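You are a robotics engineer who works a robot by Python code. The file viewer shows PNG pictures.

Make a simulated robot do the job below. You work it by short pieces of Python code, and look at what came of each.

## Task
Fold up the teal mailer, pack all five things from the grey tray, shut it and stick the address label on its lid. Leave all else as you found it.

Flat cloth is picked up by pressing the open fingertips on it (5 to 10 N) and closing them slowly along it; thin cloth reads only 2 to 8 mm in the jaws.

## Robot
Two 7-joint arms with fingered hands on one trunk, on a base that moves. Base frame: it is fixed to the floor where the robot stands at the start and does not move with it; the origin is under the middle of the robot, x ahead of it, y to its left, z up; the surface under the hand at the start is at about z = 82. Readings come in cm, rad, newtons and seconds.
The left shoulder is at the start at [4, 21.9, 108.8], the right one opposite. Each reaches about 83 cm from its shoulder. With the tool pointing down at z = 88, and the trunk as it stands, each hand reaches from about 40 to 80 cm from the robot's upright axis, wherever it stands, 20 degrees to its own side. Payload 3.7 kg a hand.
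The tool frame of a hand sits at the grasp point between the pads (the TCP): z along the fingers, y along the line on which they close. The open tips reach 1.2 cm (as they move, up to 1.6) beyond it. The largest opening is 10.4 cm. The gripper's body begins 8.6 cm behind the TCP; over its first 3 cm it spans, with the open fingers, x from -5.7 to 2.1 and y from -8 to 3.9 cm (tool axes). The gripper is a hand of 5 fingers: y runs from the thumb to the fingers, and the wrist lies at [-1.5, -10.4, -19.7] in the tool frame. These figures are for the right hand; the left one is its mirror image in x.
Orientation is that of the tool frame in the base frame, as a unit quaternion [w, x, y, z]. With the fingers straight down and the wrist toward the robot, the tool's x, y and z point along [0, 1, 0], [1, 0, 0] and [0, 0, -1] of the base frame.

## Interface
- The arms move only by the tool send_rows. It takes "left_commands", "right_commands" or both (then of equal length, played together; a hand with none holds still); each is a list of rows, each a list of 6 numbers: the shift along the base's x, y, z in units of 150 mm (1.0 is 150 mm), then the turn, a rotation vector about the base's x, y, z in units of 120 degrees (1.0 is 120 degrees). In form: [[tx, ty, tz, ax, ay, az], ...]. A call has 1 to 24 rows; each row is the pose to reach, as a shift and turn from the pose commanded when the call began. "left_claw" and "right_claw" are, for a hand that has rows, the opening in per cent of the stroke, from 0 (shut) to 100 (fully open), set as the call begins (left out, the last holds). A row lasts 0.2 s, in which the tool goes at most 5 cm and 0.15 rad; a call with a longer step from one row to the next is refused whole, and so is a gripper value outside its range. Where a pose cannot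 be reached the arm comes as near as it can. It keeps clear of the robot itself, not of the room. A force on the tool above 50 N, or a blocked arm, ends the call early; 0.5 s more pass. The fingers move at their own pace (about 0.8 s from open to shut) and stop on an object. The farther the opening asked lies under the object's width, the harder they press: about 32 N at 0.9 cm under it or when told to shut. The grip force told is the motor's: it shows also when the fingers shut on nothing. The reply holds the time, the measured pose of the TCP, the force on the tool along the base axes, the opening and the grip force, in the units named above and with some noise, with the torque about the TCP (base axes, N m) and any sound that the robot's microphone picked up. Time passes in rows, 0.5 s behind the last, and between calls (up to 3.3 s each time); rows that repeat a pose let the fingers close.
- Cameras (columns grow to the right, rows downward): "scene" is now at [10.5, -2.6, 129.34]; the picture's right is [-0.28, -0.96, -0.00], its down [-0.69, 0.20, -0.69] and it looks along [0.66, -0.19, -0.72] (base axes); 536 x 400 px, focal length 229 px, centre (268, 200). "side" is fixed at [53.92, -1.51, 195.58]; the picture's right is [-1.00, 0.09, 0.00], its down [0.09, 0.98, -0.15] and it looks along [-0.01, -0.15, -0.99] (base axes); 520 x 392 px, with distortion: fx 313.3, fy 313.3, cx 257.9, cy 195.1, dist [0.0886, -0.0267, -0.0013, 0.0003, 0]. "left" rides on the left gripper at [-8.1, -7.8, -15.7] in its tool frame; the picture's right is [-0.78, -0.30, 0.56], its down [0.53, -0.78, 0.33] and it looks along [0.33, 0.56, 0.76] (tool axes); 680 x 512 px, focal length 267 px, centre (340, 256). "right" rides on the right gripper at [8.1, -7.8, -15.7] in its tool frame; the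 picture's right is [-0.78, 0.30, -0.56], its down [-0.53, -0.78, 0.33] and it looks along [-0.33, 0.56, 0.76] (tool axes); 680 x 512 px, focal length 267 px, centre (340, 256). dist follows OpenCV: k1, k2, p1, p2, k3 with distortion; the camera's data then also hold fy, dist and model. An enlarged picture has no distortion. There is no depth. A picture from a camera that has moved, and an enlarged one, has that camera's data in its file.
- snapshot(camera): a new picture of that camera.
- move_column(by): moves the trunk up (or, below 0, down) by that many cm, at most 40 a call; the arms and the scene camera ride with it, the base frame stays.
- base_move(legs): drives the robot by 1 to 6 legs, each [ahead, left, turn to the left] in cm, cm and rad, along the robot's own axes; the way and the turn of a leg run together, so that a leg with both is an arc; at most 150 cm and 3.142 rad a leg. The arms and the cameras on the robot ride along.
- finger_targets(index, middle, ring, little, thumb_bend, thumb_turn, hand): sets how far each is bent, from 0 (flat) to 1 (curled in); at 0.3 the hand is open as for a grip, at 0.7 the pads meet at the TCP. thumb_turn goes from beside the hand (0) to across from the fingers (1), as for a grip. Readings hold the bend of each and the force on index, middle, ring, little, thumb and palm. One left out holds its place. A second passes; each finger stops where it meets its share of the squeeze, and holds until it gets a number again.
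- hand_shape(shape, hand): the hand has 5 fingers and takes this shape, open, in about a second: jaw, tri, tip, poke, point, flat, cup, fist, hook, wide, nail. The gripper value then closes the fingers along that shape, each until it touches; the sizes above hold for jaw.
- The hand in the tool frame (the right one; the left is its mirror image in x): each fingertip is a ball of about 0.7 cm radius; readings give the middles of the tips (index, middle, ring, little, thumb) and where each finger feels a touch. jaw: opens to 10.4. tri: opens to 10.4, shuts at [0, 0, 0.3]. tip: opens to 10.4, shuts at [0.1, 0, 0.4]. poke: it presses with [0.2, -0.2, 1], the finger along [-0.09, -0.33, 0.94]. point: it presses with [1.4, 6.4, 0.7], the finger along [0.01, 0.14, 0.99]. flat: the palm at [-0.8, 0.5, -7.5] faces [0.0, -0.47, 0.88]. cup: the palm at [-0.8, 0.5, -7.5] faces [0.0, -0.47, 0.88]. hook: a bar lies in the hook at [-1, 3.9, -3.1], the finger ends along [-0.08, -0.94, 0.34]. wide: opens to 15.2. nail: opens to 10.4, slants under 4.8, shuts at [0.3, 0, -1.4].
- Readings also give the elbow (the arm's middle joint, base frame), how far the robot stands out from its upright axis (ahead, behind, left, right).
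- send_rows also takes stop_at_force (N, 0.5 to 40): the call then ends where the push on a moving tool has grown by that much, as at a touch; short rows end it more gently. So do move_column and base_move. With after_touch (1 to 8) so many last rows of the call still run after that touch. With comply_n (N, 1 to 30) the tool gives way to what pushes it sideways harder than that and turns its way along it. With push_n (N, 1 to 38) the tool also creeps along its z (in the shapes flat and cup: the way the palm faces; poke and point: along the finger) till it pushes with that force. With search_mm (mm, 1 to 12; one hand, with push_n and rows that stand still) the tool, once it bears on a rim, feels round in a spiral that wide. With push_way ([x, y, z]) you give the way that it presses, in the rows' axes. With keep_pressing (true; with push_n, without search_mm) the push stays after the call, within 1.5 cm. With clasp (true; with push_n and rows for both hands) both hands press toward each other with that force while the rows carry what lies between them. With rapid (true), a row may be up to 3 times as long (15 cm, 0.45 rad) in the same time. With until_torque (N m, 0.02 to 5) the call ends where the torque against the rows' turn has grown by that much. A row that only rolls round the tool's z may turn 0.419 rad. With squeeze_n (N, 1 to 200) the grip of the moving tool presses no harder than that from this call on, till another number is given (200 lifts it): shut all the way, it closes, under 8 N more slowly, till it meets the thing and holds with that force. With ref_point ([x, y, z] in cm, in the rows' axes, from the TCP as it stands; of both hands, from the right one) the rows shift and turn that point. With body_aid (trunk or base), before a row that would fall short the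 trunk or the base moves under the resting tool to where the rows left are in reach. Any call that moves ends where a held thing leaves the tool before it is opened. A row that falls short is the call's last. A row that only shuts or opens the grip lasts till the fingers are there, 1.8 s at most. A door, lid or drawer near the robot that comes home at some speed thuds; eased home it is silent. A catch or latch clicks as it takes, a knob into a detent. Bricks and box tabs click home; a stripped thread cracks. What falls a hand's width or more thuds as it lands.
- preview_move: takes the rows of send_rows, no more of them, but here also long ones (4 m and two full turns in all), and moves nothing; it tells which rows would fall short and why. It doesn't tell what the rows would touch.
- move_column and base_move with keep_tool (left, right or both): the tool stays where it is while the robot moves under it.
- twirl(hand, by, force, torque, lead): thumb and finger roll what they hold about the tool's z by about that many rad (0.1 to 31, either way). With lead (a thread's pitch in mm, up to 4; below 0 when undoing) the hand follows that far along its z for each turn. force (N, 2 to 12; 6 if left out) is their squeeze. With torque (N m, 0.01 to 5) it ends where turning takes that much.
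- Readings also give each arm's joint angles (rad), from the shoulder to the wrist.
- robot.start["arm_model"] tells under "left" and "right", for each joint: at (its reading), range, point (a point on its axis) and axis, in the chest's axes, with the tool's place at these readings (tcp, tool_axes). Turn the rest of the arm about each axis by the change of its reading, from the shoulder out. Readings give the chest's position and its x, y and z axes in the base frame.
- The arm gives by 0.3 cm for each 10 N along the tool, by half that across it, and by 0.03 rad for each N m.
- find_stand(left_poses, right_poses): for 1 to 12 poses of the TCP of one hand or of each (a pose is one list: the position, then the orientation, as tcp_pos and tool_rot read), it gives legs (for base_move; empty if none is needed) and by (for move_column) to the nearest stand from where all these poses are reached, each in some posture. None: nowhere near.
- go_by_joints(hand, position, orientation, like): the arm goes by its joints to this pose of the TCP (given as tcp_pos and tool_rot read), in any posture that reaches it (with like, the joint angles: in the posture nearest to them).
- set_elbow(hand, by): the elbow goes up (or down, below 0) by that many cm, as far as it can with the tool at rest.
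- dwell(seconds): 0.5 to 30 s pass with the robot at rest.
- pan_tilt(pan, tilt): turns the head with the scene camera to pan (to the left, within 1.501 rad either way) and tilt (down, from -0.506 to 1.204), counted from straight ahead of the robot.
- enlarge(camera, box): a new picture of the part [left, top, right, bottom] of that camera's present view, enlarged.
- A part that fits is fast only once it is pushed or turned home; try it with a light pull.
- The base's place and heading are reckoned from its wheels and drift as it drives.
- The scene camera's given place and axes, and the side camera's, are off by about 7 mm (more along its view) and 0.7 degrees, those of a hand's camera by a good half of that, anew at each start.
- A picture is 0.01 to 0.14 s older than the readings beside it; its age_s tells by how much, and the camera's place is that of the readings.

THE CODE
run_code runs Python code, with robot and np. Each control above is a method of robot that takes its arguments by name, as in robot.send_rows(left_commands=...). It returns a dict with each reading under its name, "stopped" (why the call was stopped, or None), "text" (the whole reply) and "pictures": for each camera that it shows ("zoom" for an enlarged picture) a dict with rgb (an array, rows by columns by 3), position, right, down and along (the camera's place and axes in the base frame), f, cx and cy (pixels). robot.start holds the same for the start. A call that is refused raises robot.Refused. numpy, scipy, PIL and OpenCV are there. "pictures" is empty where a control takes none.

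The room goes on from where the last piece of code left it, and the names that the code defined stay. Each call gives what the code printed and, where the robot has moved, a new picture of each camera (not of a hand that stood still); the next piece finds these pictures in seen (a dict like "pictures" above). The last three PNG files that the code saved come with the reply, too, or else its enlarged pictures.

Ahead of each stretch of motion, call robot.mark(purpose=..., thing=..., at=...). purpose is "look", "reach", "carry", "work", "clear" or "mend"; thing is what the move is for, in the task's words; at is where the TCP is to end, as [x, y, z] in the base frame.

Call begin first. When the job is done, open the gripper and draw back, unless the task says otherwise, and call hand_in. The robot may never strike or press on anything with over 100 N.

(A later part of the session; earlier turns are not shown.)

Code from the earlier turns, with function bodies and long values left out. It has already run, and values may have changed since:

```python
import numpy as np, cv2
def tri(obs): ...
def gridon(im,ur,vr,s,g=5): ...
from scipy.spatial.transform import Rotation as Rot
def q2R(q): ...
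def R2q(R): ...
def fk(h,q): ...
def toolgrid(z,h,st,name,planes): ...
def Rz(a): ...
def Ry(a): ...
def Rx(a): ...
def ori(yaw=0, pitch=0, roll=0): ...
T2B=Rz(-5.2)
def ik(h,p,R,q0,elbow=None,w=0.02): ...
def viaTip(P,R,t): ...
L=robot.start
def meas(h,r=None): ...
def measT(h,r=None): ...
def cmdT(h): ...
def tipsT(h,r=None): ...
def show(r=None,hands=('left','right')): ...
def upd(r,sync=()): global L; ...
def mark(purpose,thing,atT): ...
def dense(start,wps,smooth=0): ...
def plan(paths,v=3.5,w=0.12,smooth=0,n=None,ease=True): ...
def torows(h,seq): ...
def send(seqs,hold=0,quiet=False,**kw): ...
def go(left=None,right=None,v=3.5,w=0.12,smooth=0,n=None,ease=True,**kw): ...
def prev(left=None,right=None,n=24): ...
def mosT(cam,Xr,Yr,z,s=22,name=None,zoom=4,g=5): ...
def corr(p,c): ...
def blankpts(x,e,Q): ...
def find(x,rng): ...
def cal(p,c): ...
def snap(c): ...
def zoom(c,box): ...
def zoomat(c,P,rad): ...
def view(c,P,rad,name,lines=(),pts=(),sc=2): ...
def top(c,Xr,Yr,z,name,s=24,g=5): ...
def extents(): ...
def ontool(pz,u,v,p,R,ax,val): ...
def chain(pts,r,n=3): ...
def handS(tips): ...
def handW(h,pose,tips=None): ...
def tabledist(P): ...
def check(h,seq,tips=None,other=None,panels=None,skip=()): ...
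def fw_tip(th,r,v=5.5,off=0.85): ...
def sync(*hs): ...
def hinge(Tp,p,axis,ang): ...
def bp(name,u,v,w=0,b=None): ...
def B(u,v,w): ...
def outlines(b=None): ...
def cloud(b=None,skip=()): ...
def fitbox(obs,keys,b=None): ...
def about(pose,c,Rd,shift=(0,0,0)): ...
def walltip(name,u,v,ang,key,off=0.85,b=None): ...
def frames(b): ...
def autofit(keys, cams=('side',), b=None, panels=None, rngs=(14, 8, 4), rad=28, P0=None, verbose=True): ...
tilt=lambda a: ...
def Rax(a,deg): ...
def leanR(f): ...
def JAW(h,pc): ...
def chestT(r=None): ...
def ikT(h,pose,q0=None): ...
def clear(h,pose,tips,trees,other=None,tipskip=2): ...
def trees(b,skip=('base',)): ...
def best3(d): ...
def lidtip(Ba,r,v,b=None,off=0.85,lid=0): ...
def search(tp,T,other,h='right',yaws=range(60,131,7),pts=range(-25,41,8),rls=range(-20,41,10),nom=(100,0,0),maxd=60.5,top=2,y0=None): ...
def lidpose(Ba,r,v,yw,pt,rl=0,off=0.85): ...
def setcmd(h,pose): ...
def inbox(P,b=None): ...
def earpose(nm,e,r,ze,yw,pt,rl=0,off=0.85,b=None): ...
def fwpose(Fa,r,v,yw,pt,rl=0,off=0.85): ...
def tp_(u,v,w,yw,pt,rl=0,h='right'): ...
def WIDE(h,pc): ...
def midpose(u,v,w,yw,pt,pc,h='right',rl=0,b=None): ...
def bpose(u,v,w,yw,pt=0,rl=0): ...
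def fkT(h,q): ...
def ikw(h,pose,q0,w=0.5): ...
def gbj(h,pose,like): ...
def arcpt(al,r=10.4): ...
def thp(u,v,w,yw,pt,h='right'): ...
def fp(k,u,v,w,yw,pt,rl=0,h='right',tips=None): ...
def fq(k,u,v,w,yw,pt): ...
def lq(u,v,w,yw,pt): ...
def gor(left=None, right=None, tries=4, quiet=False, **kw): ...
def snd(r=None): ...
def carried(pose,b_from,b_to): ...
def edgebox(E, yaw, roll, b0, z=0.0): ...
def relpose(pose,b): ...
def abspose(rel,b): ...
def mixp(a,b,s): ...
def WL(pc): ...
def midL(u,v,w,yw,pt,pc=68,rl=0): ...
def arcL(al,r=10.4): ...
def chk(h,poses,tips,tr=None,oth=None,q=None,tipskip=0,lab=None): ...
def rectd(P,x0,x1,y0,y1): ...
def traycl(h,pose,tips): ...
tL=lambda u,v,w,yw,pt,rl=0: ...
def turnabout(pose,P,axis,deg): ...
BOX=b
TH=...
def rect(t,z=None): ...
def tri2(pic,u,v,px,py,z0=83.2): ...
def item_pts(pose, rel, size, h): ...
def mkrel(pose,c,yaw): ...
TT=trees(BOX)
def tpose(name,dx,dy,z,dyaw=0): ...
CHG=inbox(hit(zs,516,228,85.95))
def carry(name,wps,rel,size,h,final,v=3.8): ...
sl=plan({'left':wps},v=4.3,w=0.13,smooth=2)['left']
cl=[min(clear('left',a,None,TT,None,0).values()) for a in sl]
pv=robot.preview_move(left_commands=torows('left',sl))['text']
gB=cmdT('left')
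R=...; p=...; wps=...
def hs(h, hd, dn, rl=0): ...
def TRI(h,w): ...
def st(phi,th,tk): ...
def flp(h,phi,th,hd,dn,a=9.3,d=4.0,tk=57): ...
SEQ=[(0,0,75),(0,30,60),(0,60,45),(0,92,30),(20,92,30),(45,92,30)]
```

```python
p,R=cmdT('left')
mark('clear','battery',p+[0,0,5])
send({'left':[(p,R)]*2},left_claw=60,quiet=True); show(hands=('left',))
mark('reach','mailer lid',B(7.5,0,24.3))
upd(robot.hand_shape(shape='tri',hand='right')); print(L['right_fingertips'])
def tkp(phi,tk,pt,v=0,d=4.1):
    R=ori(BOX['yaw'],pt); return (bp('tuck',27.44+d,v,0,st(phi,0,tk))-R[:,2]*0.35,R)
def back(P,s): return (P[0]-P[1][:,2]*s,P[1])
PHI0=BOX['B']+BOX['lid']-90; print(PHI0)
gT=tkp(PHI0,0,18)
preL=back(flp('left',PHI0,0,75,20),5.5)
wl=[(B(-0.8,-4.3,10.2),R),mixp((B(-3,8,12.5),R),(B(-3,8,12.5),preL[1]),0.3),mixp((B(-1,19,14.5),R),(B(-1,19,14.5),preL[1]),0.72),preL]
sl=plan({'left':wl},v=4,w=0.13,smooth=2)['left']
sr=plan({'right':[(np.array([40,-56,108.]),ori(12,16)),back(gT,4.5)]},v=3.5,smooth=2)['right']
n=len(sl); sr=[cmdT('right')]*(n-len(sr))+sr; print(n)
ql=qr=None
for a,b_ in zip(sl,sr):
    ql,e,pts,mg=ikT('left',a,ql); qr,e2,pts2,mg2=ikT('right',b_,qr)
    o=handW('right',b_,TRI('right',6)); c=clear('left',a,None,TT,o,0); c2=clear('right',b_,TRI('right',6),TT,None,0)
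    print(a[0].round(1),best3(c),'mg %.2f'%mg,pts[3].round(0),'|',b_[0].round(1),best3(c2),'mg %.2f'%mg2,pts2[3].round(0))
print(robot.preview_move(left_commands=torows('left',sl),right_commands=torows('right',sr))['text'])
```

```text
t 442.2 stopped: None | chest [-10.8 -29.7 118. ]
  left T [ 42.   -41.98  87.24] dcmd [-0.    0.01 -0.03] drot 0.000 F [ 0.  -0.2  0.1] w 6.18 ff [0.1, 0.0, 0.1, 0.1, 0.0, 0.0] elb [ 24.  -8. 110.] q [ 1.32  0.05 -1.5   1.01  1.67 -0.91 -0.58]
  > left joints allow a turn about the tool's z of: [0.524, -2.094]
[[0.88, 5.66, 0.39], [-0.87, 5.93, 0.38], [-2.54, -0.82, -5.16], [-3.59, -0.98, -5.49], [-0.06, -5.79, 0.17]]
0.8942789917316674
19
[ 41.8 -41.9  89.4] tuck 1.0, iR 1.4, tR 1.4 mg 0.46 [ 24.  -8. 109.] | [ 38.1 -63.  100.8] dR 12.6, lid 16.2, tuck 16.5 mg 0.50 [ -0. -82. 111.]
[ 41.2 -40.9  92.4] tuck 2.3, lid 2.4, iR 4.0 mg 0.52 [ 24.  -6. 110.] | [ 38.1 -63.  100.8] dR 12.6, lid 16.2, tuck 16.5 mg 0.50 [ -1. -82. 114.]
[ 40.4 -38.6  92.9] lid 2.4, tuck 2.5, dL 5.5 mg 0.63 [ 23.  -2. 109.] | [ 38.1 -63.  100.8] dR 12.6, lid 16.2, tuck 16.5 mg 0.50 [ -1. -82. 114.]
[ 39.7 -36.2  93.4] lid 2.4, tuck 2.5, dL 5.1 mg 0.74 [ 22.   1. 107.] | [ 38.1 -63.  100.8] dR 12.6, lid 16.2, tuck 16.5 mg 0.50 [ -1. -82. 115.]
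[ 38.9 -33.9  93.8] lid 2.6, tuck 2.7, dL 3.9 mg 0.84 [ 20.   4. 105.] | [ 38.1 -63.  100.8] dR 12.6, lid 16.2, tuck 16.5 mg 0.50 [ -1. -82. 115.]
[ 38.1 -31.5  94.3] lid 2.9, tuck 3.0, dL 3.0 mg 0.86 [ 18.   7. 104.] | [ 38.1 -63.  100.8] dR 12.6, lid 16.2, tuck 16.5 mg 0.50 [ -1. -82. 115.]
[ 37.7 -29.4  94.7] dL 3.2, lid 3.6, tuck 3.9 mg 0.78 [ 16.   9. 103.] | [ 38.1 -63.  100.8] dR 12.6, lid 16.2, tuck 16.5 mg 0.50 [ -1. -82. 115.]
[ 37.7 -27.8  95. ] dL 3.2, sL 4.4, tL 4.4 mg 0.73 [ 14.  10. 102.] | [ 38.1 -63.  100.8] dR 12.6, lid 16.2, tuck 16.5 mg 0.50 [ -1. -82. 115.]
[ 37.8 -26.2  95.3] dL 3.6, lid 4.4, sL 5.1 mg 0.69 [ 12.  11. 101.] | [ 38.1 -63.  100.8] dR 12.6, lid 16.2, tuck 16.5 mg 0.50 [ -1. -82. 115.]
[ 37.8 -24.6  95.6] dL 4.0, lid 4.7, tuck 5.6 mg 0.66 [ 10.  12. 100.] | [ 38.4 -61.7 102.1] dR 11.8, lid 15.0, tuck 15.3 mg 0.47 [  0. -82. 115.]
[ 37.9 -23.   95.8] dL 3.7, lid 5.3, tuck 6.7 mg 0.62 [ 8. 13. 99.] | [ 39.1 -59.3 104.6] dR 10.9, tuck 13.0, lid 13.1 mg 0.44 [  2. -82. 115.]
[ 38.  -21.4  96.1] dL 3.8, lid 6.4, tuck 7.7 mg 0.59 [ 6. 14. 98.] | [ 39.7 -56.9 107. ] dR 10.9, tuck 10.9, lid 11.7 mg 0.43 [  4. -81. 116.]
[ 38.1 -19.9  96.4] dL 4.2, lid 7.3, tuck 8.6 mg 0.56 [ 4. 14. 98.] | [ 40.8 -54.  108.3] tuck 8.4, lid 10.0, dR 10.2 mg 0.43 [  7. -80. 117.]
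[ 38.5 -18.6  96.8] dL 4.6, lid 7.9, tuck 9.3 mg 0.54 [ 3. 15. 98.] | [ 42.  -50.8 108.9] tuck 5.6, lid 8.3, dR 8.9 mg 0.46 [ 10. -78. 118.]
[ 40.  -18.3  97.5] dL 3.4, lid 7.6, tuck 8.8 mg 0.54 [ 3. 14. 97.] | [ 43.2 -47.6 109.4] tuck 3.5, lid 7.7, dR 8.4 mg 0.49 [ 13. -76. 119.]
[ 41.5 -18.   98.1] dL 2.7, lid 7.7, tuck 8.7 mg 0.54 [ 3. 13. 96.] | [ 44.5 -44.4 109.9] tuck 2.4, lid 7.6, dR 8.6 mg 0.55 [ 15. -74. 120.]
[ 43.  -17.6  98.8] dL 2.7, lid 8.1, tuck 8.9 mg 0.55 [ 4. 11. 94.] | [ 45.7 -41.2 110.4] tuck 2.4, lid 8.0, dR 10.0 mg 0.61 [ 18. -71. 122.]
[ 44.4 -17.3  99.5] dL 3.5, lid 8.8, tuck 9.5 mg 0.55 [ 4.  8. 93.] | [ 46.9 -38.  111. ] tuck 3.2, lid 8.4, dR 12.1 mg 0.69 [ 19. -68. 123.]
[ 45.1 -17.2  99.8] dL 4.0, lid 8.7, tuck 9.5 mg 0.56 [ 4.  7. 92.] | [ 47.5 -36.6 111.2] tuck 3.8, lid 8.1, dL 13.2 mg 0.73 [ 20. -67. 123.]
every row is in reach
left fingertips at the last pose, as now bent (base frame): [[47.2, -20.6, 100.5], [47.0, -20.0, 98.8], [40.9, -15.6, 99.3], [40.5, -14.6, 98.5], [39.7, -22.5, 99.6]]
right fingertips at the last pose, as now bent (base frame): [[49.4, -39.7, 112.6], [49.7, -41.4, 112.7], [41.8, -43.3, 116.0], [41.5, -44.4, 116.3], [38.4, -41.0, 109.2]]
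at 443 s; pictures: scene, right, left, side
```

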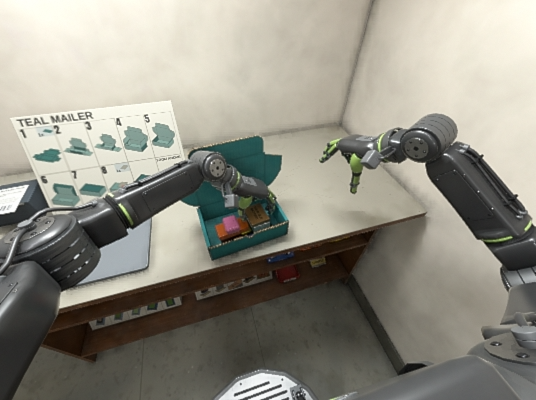

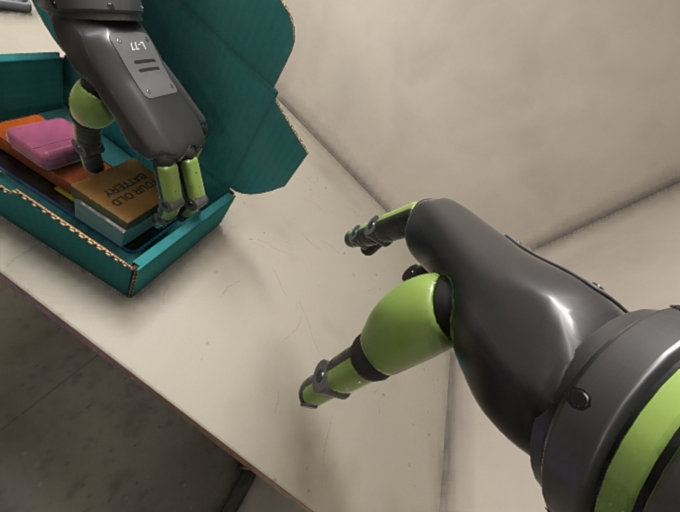

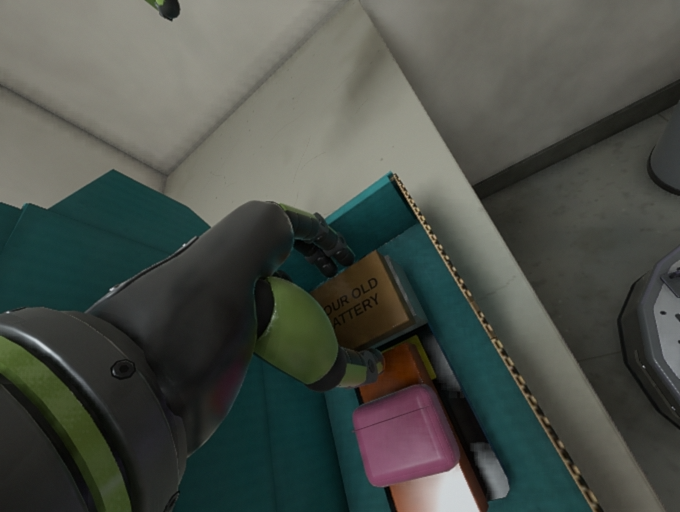

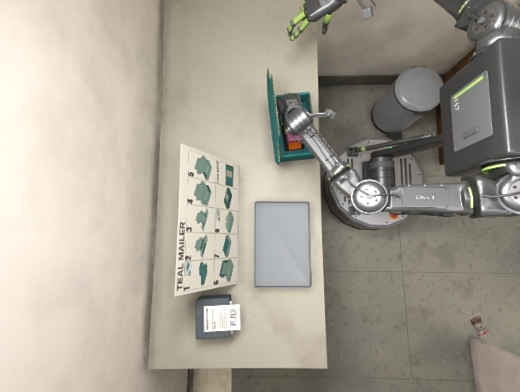

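```python
mark('reach','mailer tuck flap',gT[0])
send({'left':sl,'right':sr},right_claw=40)
zs=view('side',B(0,0,3),22,'a.png',lines=outlines(BOX),sc=2)
zr=view('right',gT[0],9,'b.png',lines=outlines(BOX),sc=2)
zl=view('left',B(7.7,14,15),9,'c.png',lines=outlines(BOX),sc=2)
```

```text
t 448.1 stopped: None | chest [-10.9 -29.2 118. ]
  left T [ 45.12 -17.    99.74] dcmd [-0.    0.2  -0.06] drot 0.010 F [-0.5 -0.1  0.3] w 6.18 ff [0.0, 0.0, 0.1, 0.0, 0.0, 0.1] elb [ 6. 14. 99.] q [ 0.5   0.81 -0.62  1.96  0.54 -0.57  1.77]
  right T [ 47.5  -36.5  111.35] dcmd [0.   0.06 0.16] drot 0.003 F [0.4 0.3 0. ] w 4.13 ff [0.1, 0.0, 0.1, 0.1, 0.0, 0.1] elb [ 22. -60. 107.] q [ 1.17  0.3  -0.72  1.79  0.46 -1.66  0.69]
  > left joints allow a turn about the tool's z of: [6.283, -2.269]
  > right joints allow a turn about the tool's z of: [0.698, -2.443]
at 448 s; pictures: scene, right, left, side, a.png, b.png, c.png
```

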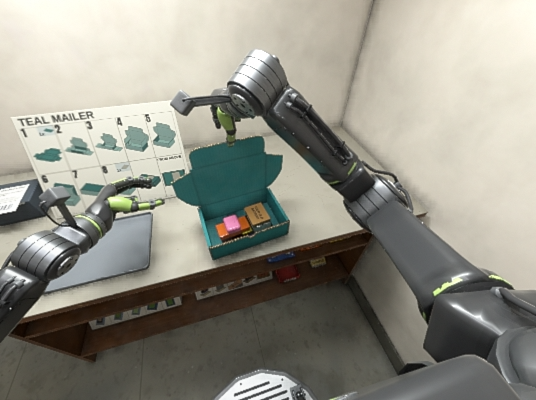

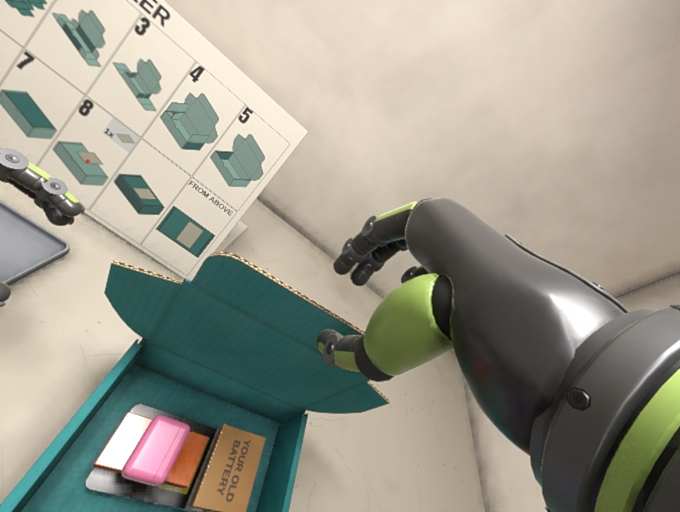

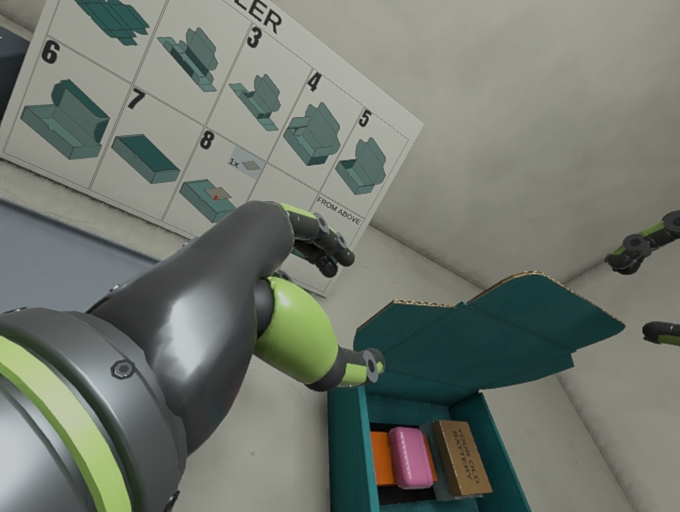

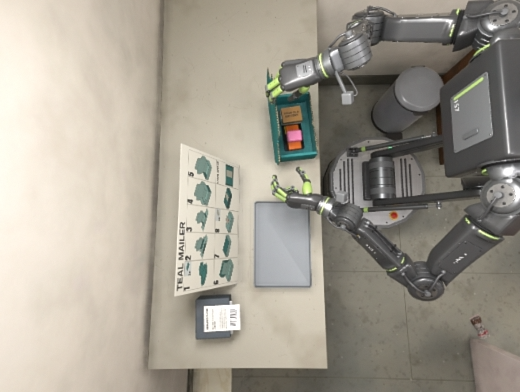

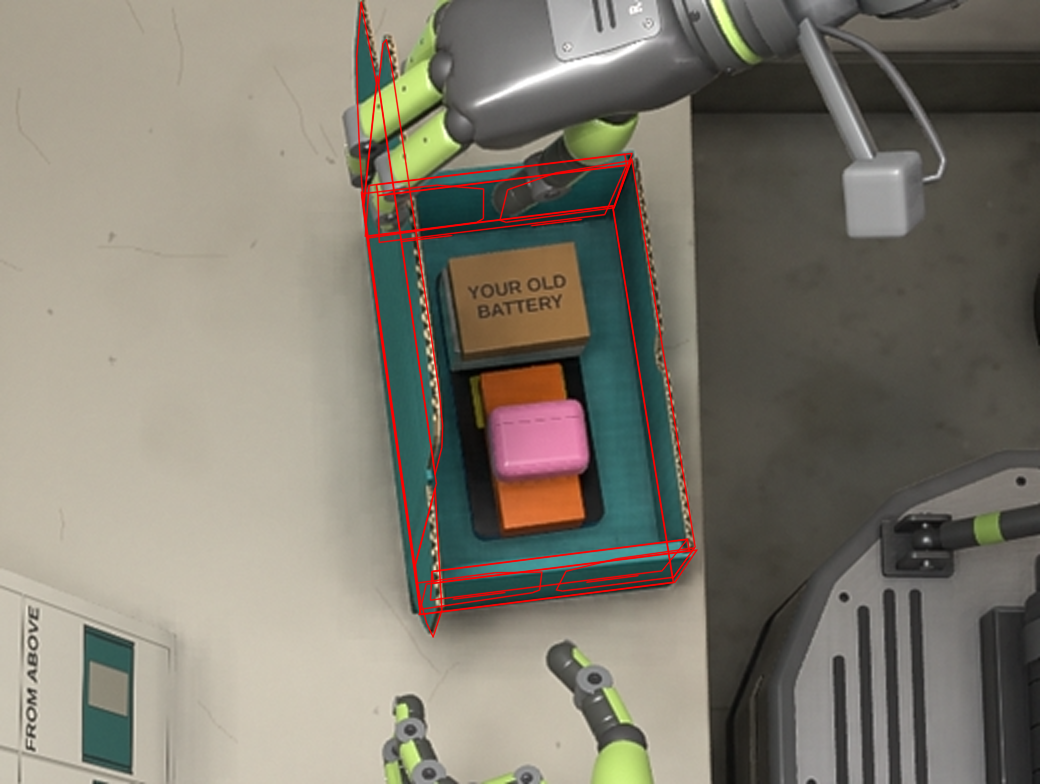

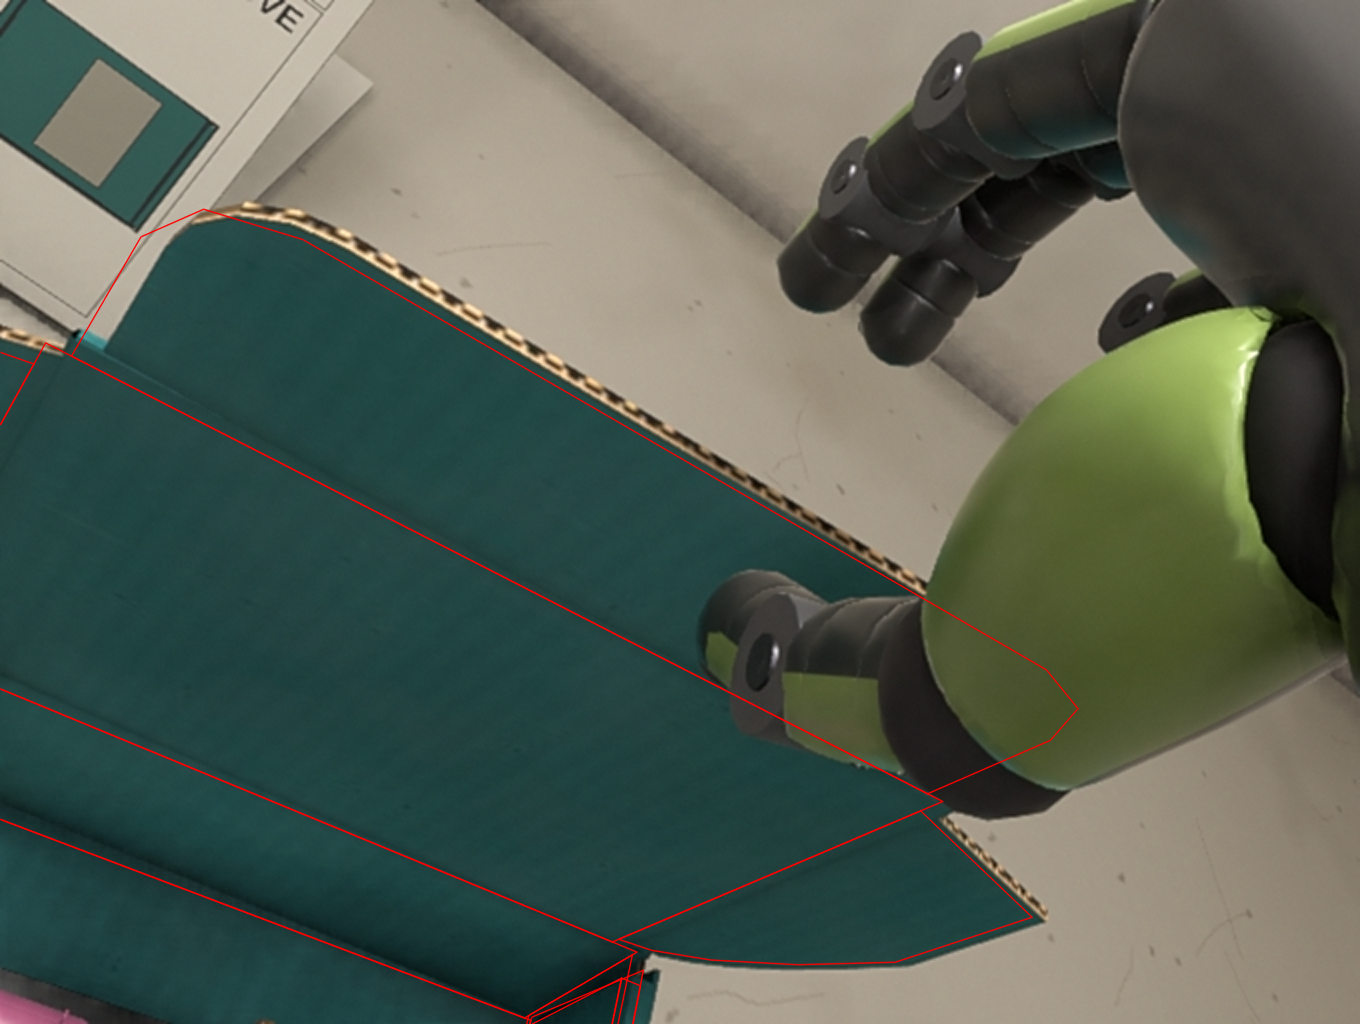

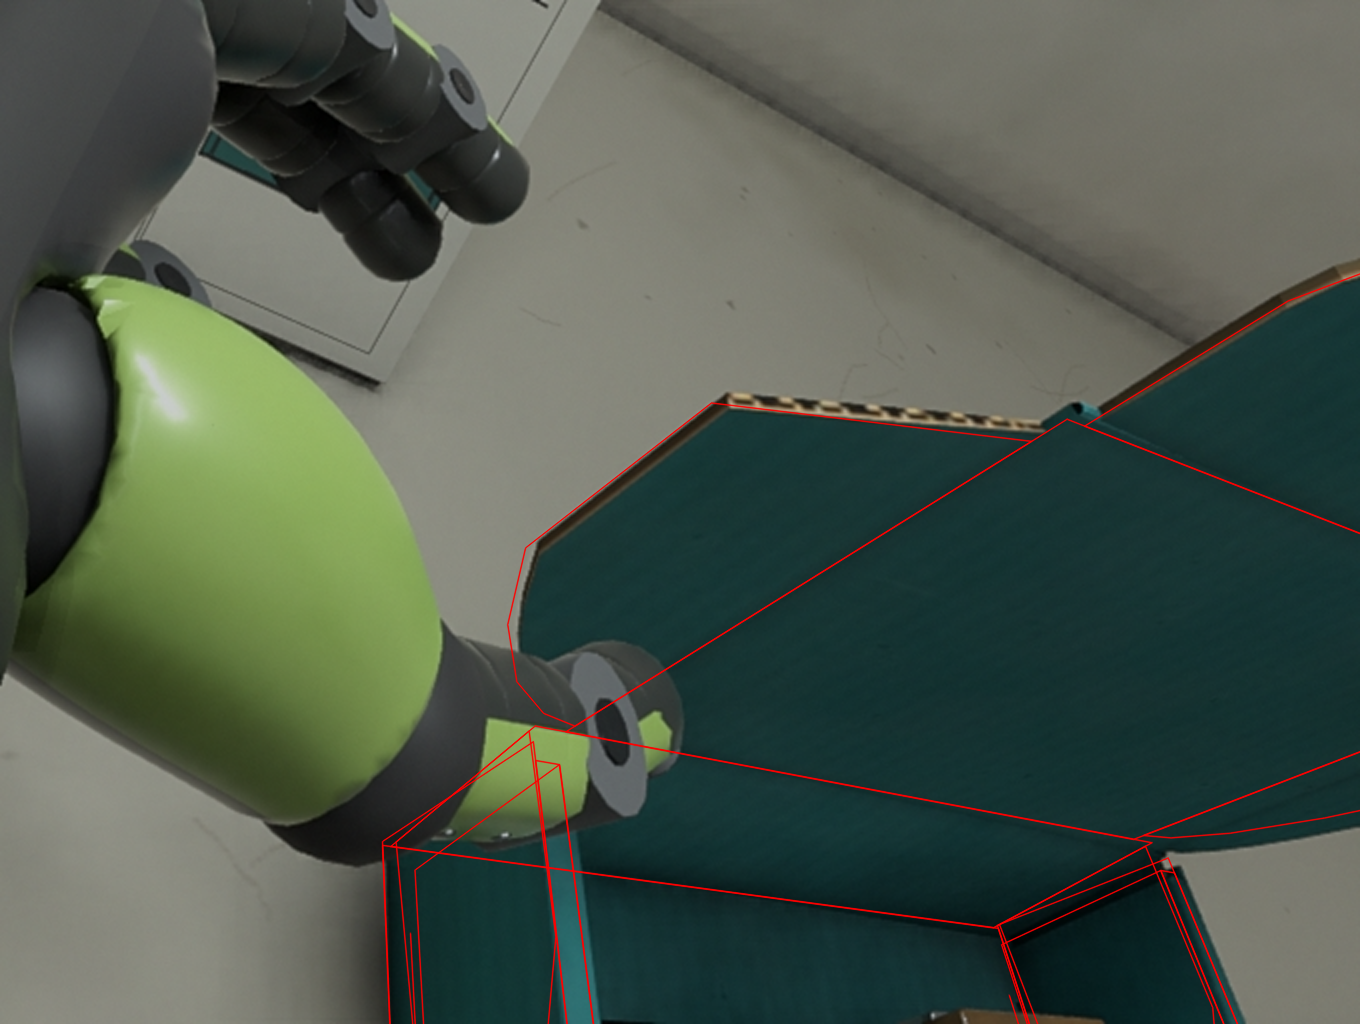

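```python
BOX['Y']=-37.55
gT=tkp(PHI0-0.5,0,18,d=4.0)
go(right=[gT],v=1.5,quiet=True)
send({'right':[gT]*5},right_claw=0,squeeze_n=12,quiet=True); show(hands=('right',))
print(L['right_fingertips'])
zl=view('left',B(7.7,0,20),12,'a.png',lines=outlines(BOX),sc=2)
```

```text
t 452.6 stopped: None | chest [-10.9 -29.2 118. ]
  right T [ 48.99 -36.57 106.86] dcmd [-0.05 -0.01  0.05] drot 0.002 F [-0.  -0.6 -1.1] w 0.0 ff [6.2, 4.8, 0.1, 0.0, 11.0, 0.1] elb [ 20. -60. 105.] q [ 1.08  0.32 -0.75  1.76  0.4  -1.55  0.69]
  > right_touch: [[0.85, -0.08, 0.31], [-0.99, -0.04, 0.2], -, -, [0.04, -0.53, 0.39]]
  > right joints allow a turn about the tool's z of: [0.873, -2.443]
[[0.91, 0.42, 0.49], [-0.98, 0.43, 0.37], [-2.39, -0.75, -6.07], [-3.63, -0.85, -6.83], [0.07, -0.88, 0.33]]
at 453 s; pictures: scene, right, side, a.png
```

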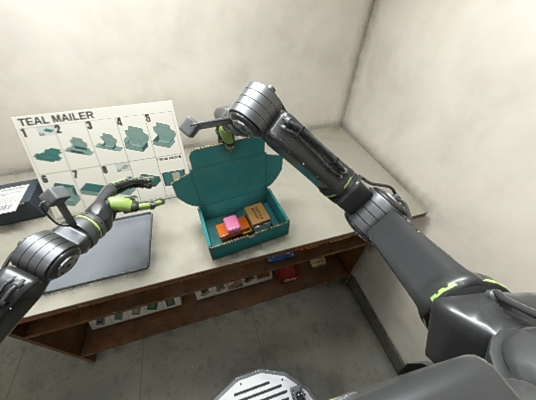

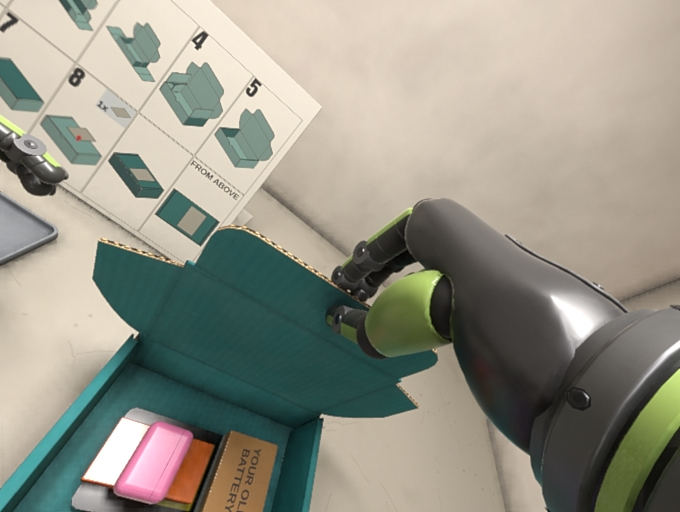

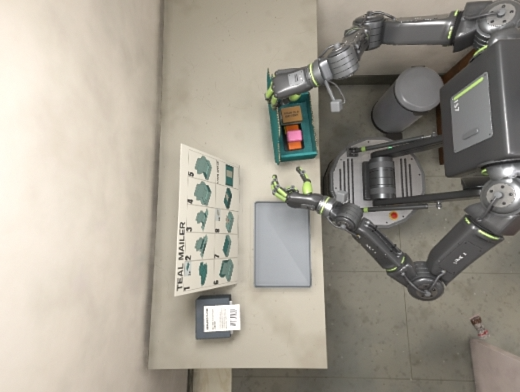

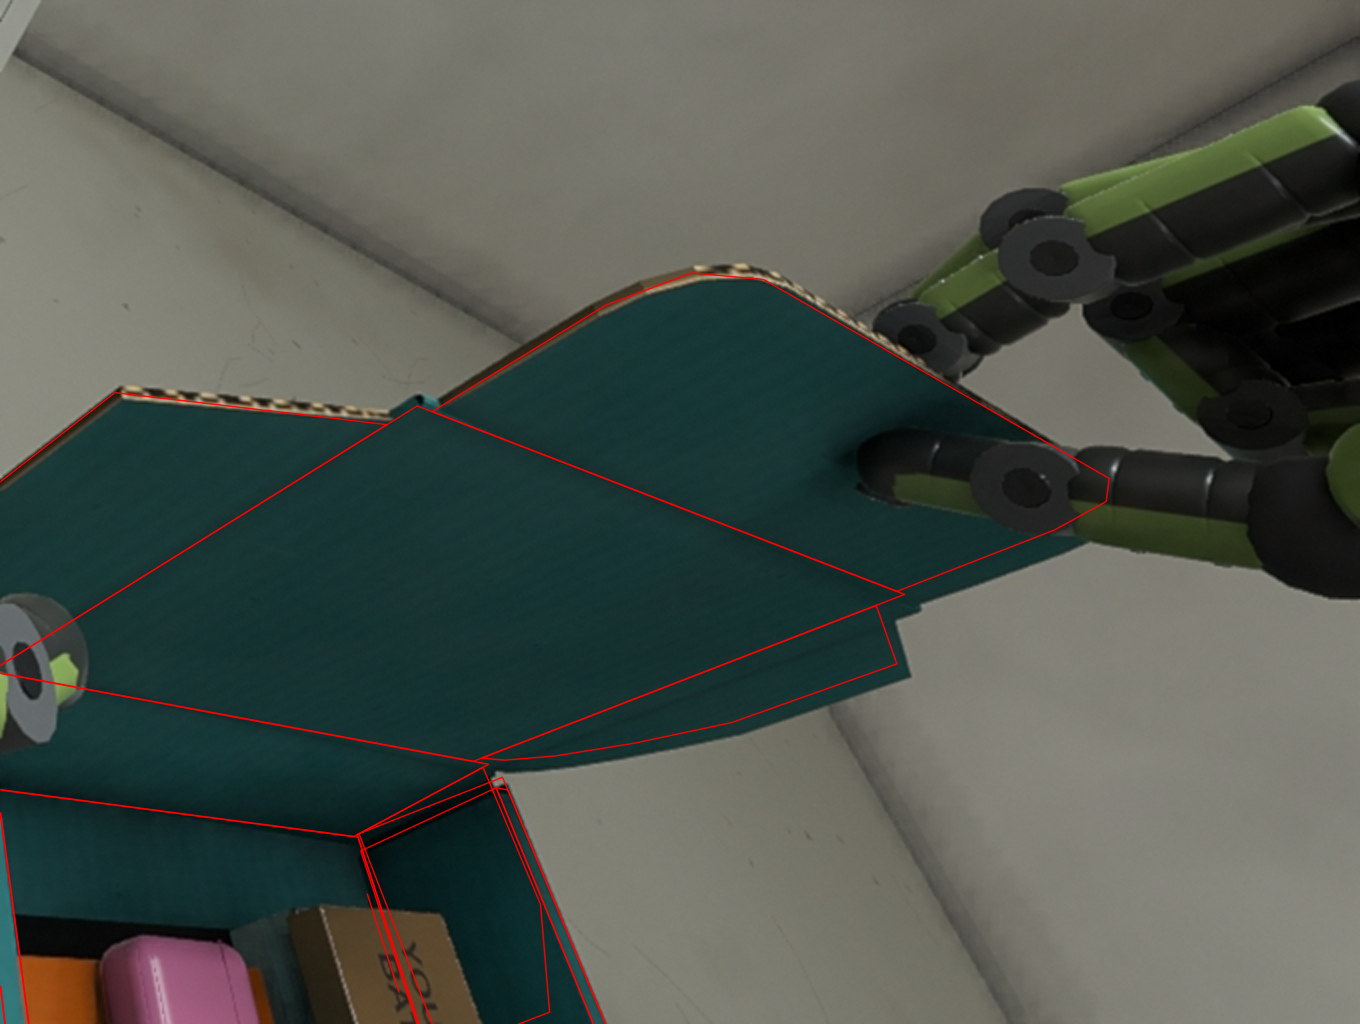

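```python
mark('work','mailer tuck flap',tkp(-28,120,75,d=4.0)[0])
W=[tkp(3,8,28,d=4.0),tkp(2,20,38,d=4.0),tkp(-2,35,46,d=4.0),tkp(-7,50,52,d=4.0)]
gor(right=W,v=1.2,w=0.11,quiet=True); show(hands=('right',))
b=st(-7,0,50); b.update(dL=-3,dR=1)
zl=view('left',B(7.7,0,18),14,'a.png',lines=outlines(b),sc=2)
zs=view('side',B(2,0,3),22,'b.png',lines=outlines(b),sc=2)
```

```text
t 454.5 stopped: None | chest [-11.  -29.4 118. ]
  right T [ 47.68 -36.58 106.49] dcmd [-0.3   0.12  0.98] drot 0.013 F [-2.3 -1.4 11.2] w 0.0 ff [12.6, 6.4, 0.1, 0.1, 14.7, 0.0] elb [ 13. -64.  97.] q [ 0.72  0.45 -0.83  2.03 -0.3  -1.06  0.98]
  > right_touch: [[0.91, 0.84, -0.9], [-1.01, 0.1, 0.17], -, -, [-0.01, -0.38, 0.49]]
  > right joints allow a turn about the tool's z of: [1.396, -1.396]
at 455 s; pictures: scene, right, side, a.png, b.png
```

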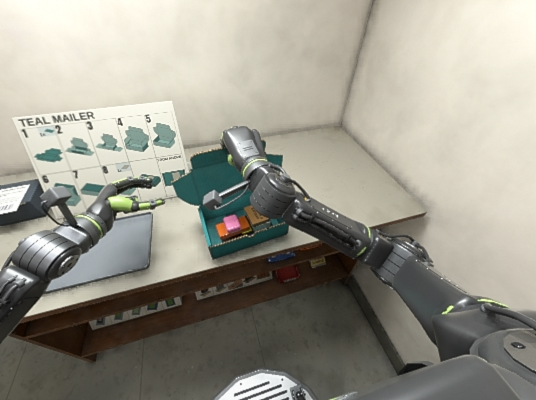

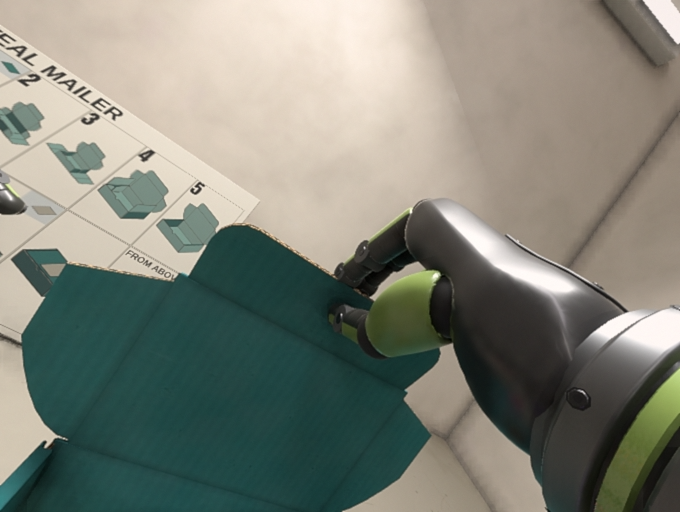

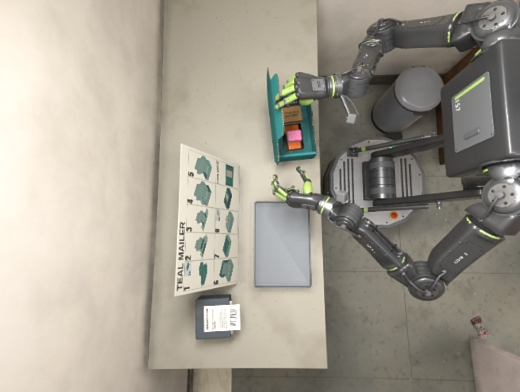

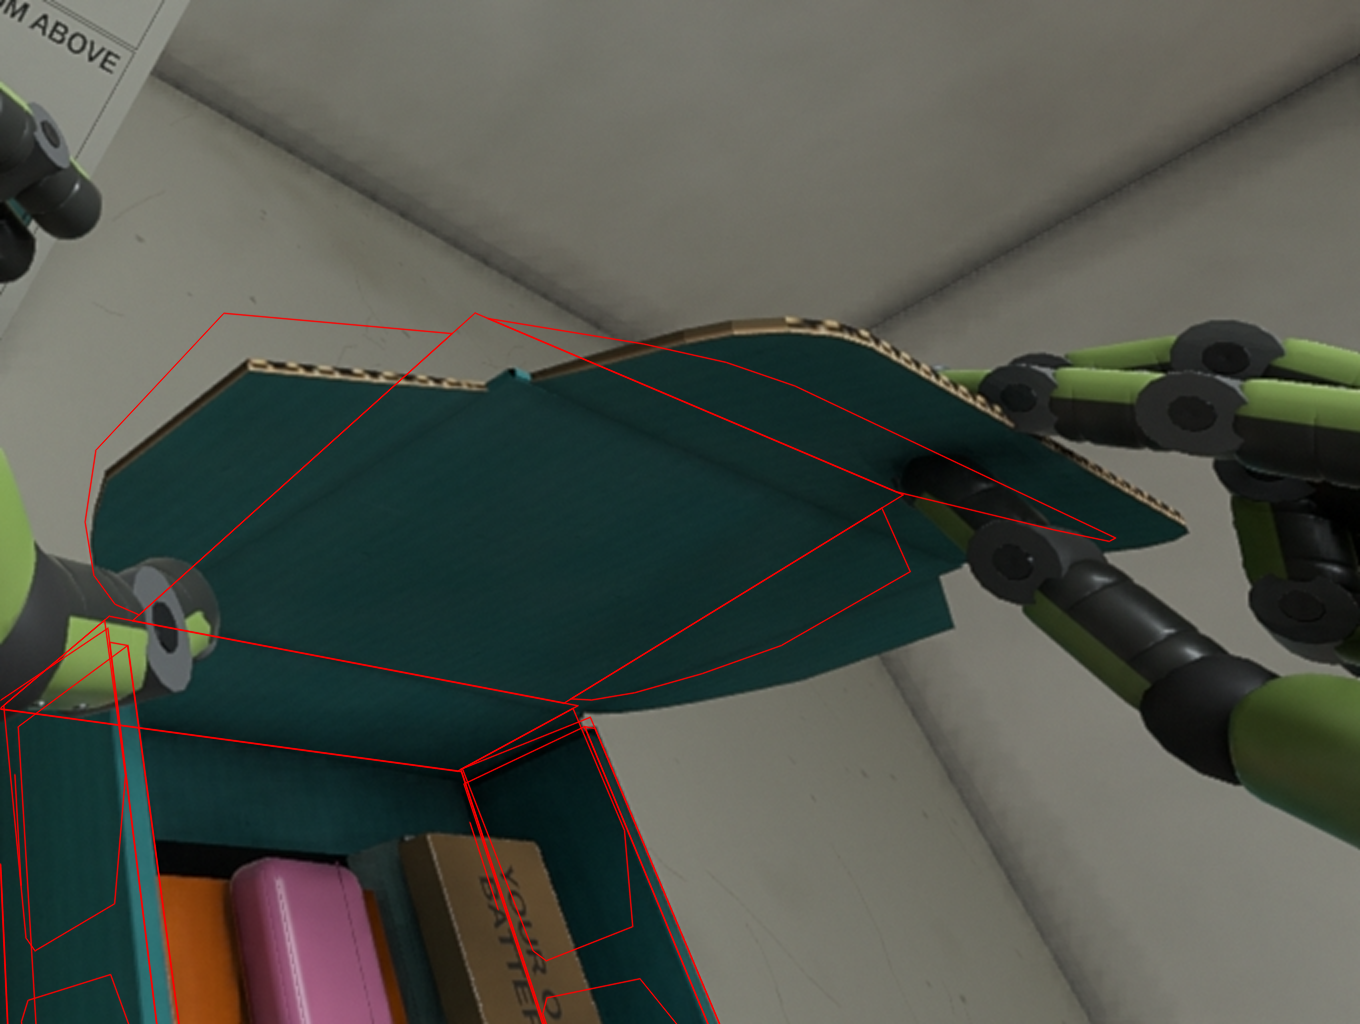

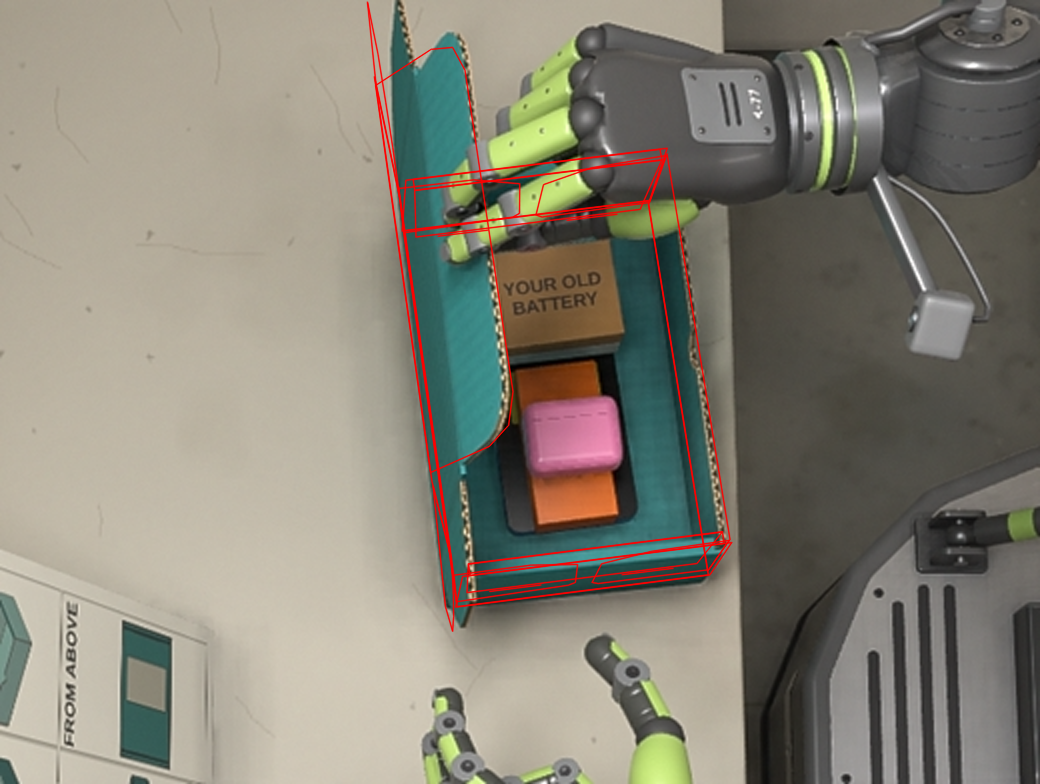

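```python
obs=[(zl,515,378,'lid',27.44,10.2),(zl,963,566,'lid',27.44,-10.2),(zl,250,363,'dL',24.8,15.58),(zl,954,628,'dR',24.8,-15.58),(zl,462,770,'base',7.0,-10.5),(zs,462,468,'lid',27.44,10.2),(zs,401,0,'dR',24.8,-15.58),(zs,664,153,'sR',-7.1,-17.72),(zs,724,543,'sL',-7.1,17.72),(zs,508,400,'tuck',33.03,7.5),(zl,850,335,'tuck',33.03,7.5),(zl,1187,528,'tuck',33.03,-7.5)]
b1=fitbox(obs,['X','Y','yaw','B','lid','tuck','dL','dR'],b)
upd(robot.dwell(seconds=0.5)); show(hands=('right',)); print(T2B.T@np.array(L['right_mean force']),T2B.T@np.array(L['right_torque']),L['right_fingertips'])
zl=view('left',B(7.7,0,18),14,'a.png',lines=outlines(b1),sc=2)
```

```text
{'X': 41.84, 'Y': -37.41, 'yaw': 6.18, 'B': 96.13, 'lid': -9.19, 'tuck': 22.26, 'dL': -2.36, 'dR': -2.42} res [0.18 0.22 0.17 0.18 0.49 0.39 0.24 0.12 0.37 1.1  0.25 0.27]
t 455.1 stopped: None | chest [-11.  -29.4 118. ]
  right T [ 47.69 -36.58 106.48] dcmd [-0.29  0.12  0.97] drot 0.013 F [-2.4 -1.1 11.3] w 0.0 ff [12.4, 6.4, 0.0, 0.0, 14.4, 0.0] elb [ 13. -64.  97.] q [ 0.72  0.45 -0.83  2.03 -0.3  -1.06  0.98]
  > right_touch: [[0.85, 0.92, -0.87], [-1.06, 0.11, 0.22], -, -, [0.0, -0.4, 0.53]]
[-1.90113622 -1.17714956 11.37      ] [ 0.02442784  0.17292565 -0.05      ] [[0.8, 0.82, 0.65], [-1.03, 0.53, 0.31], [-2.47, -0.54, -6.46], [-3.73, -0.53, -7.13], [-0.03, -0.7, 0.21]]
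at 455 s; pictures: scene, side, a.png
```

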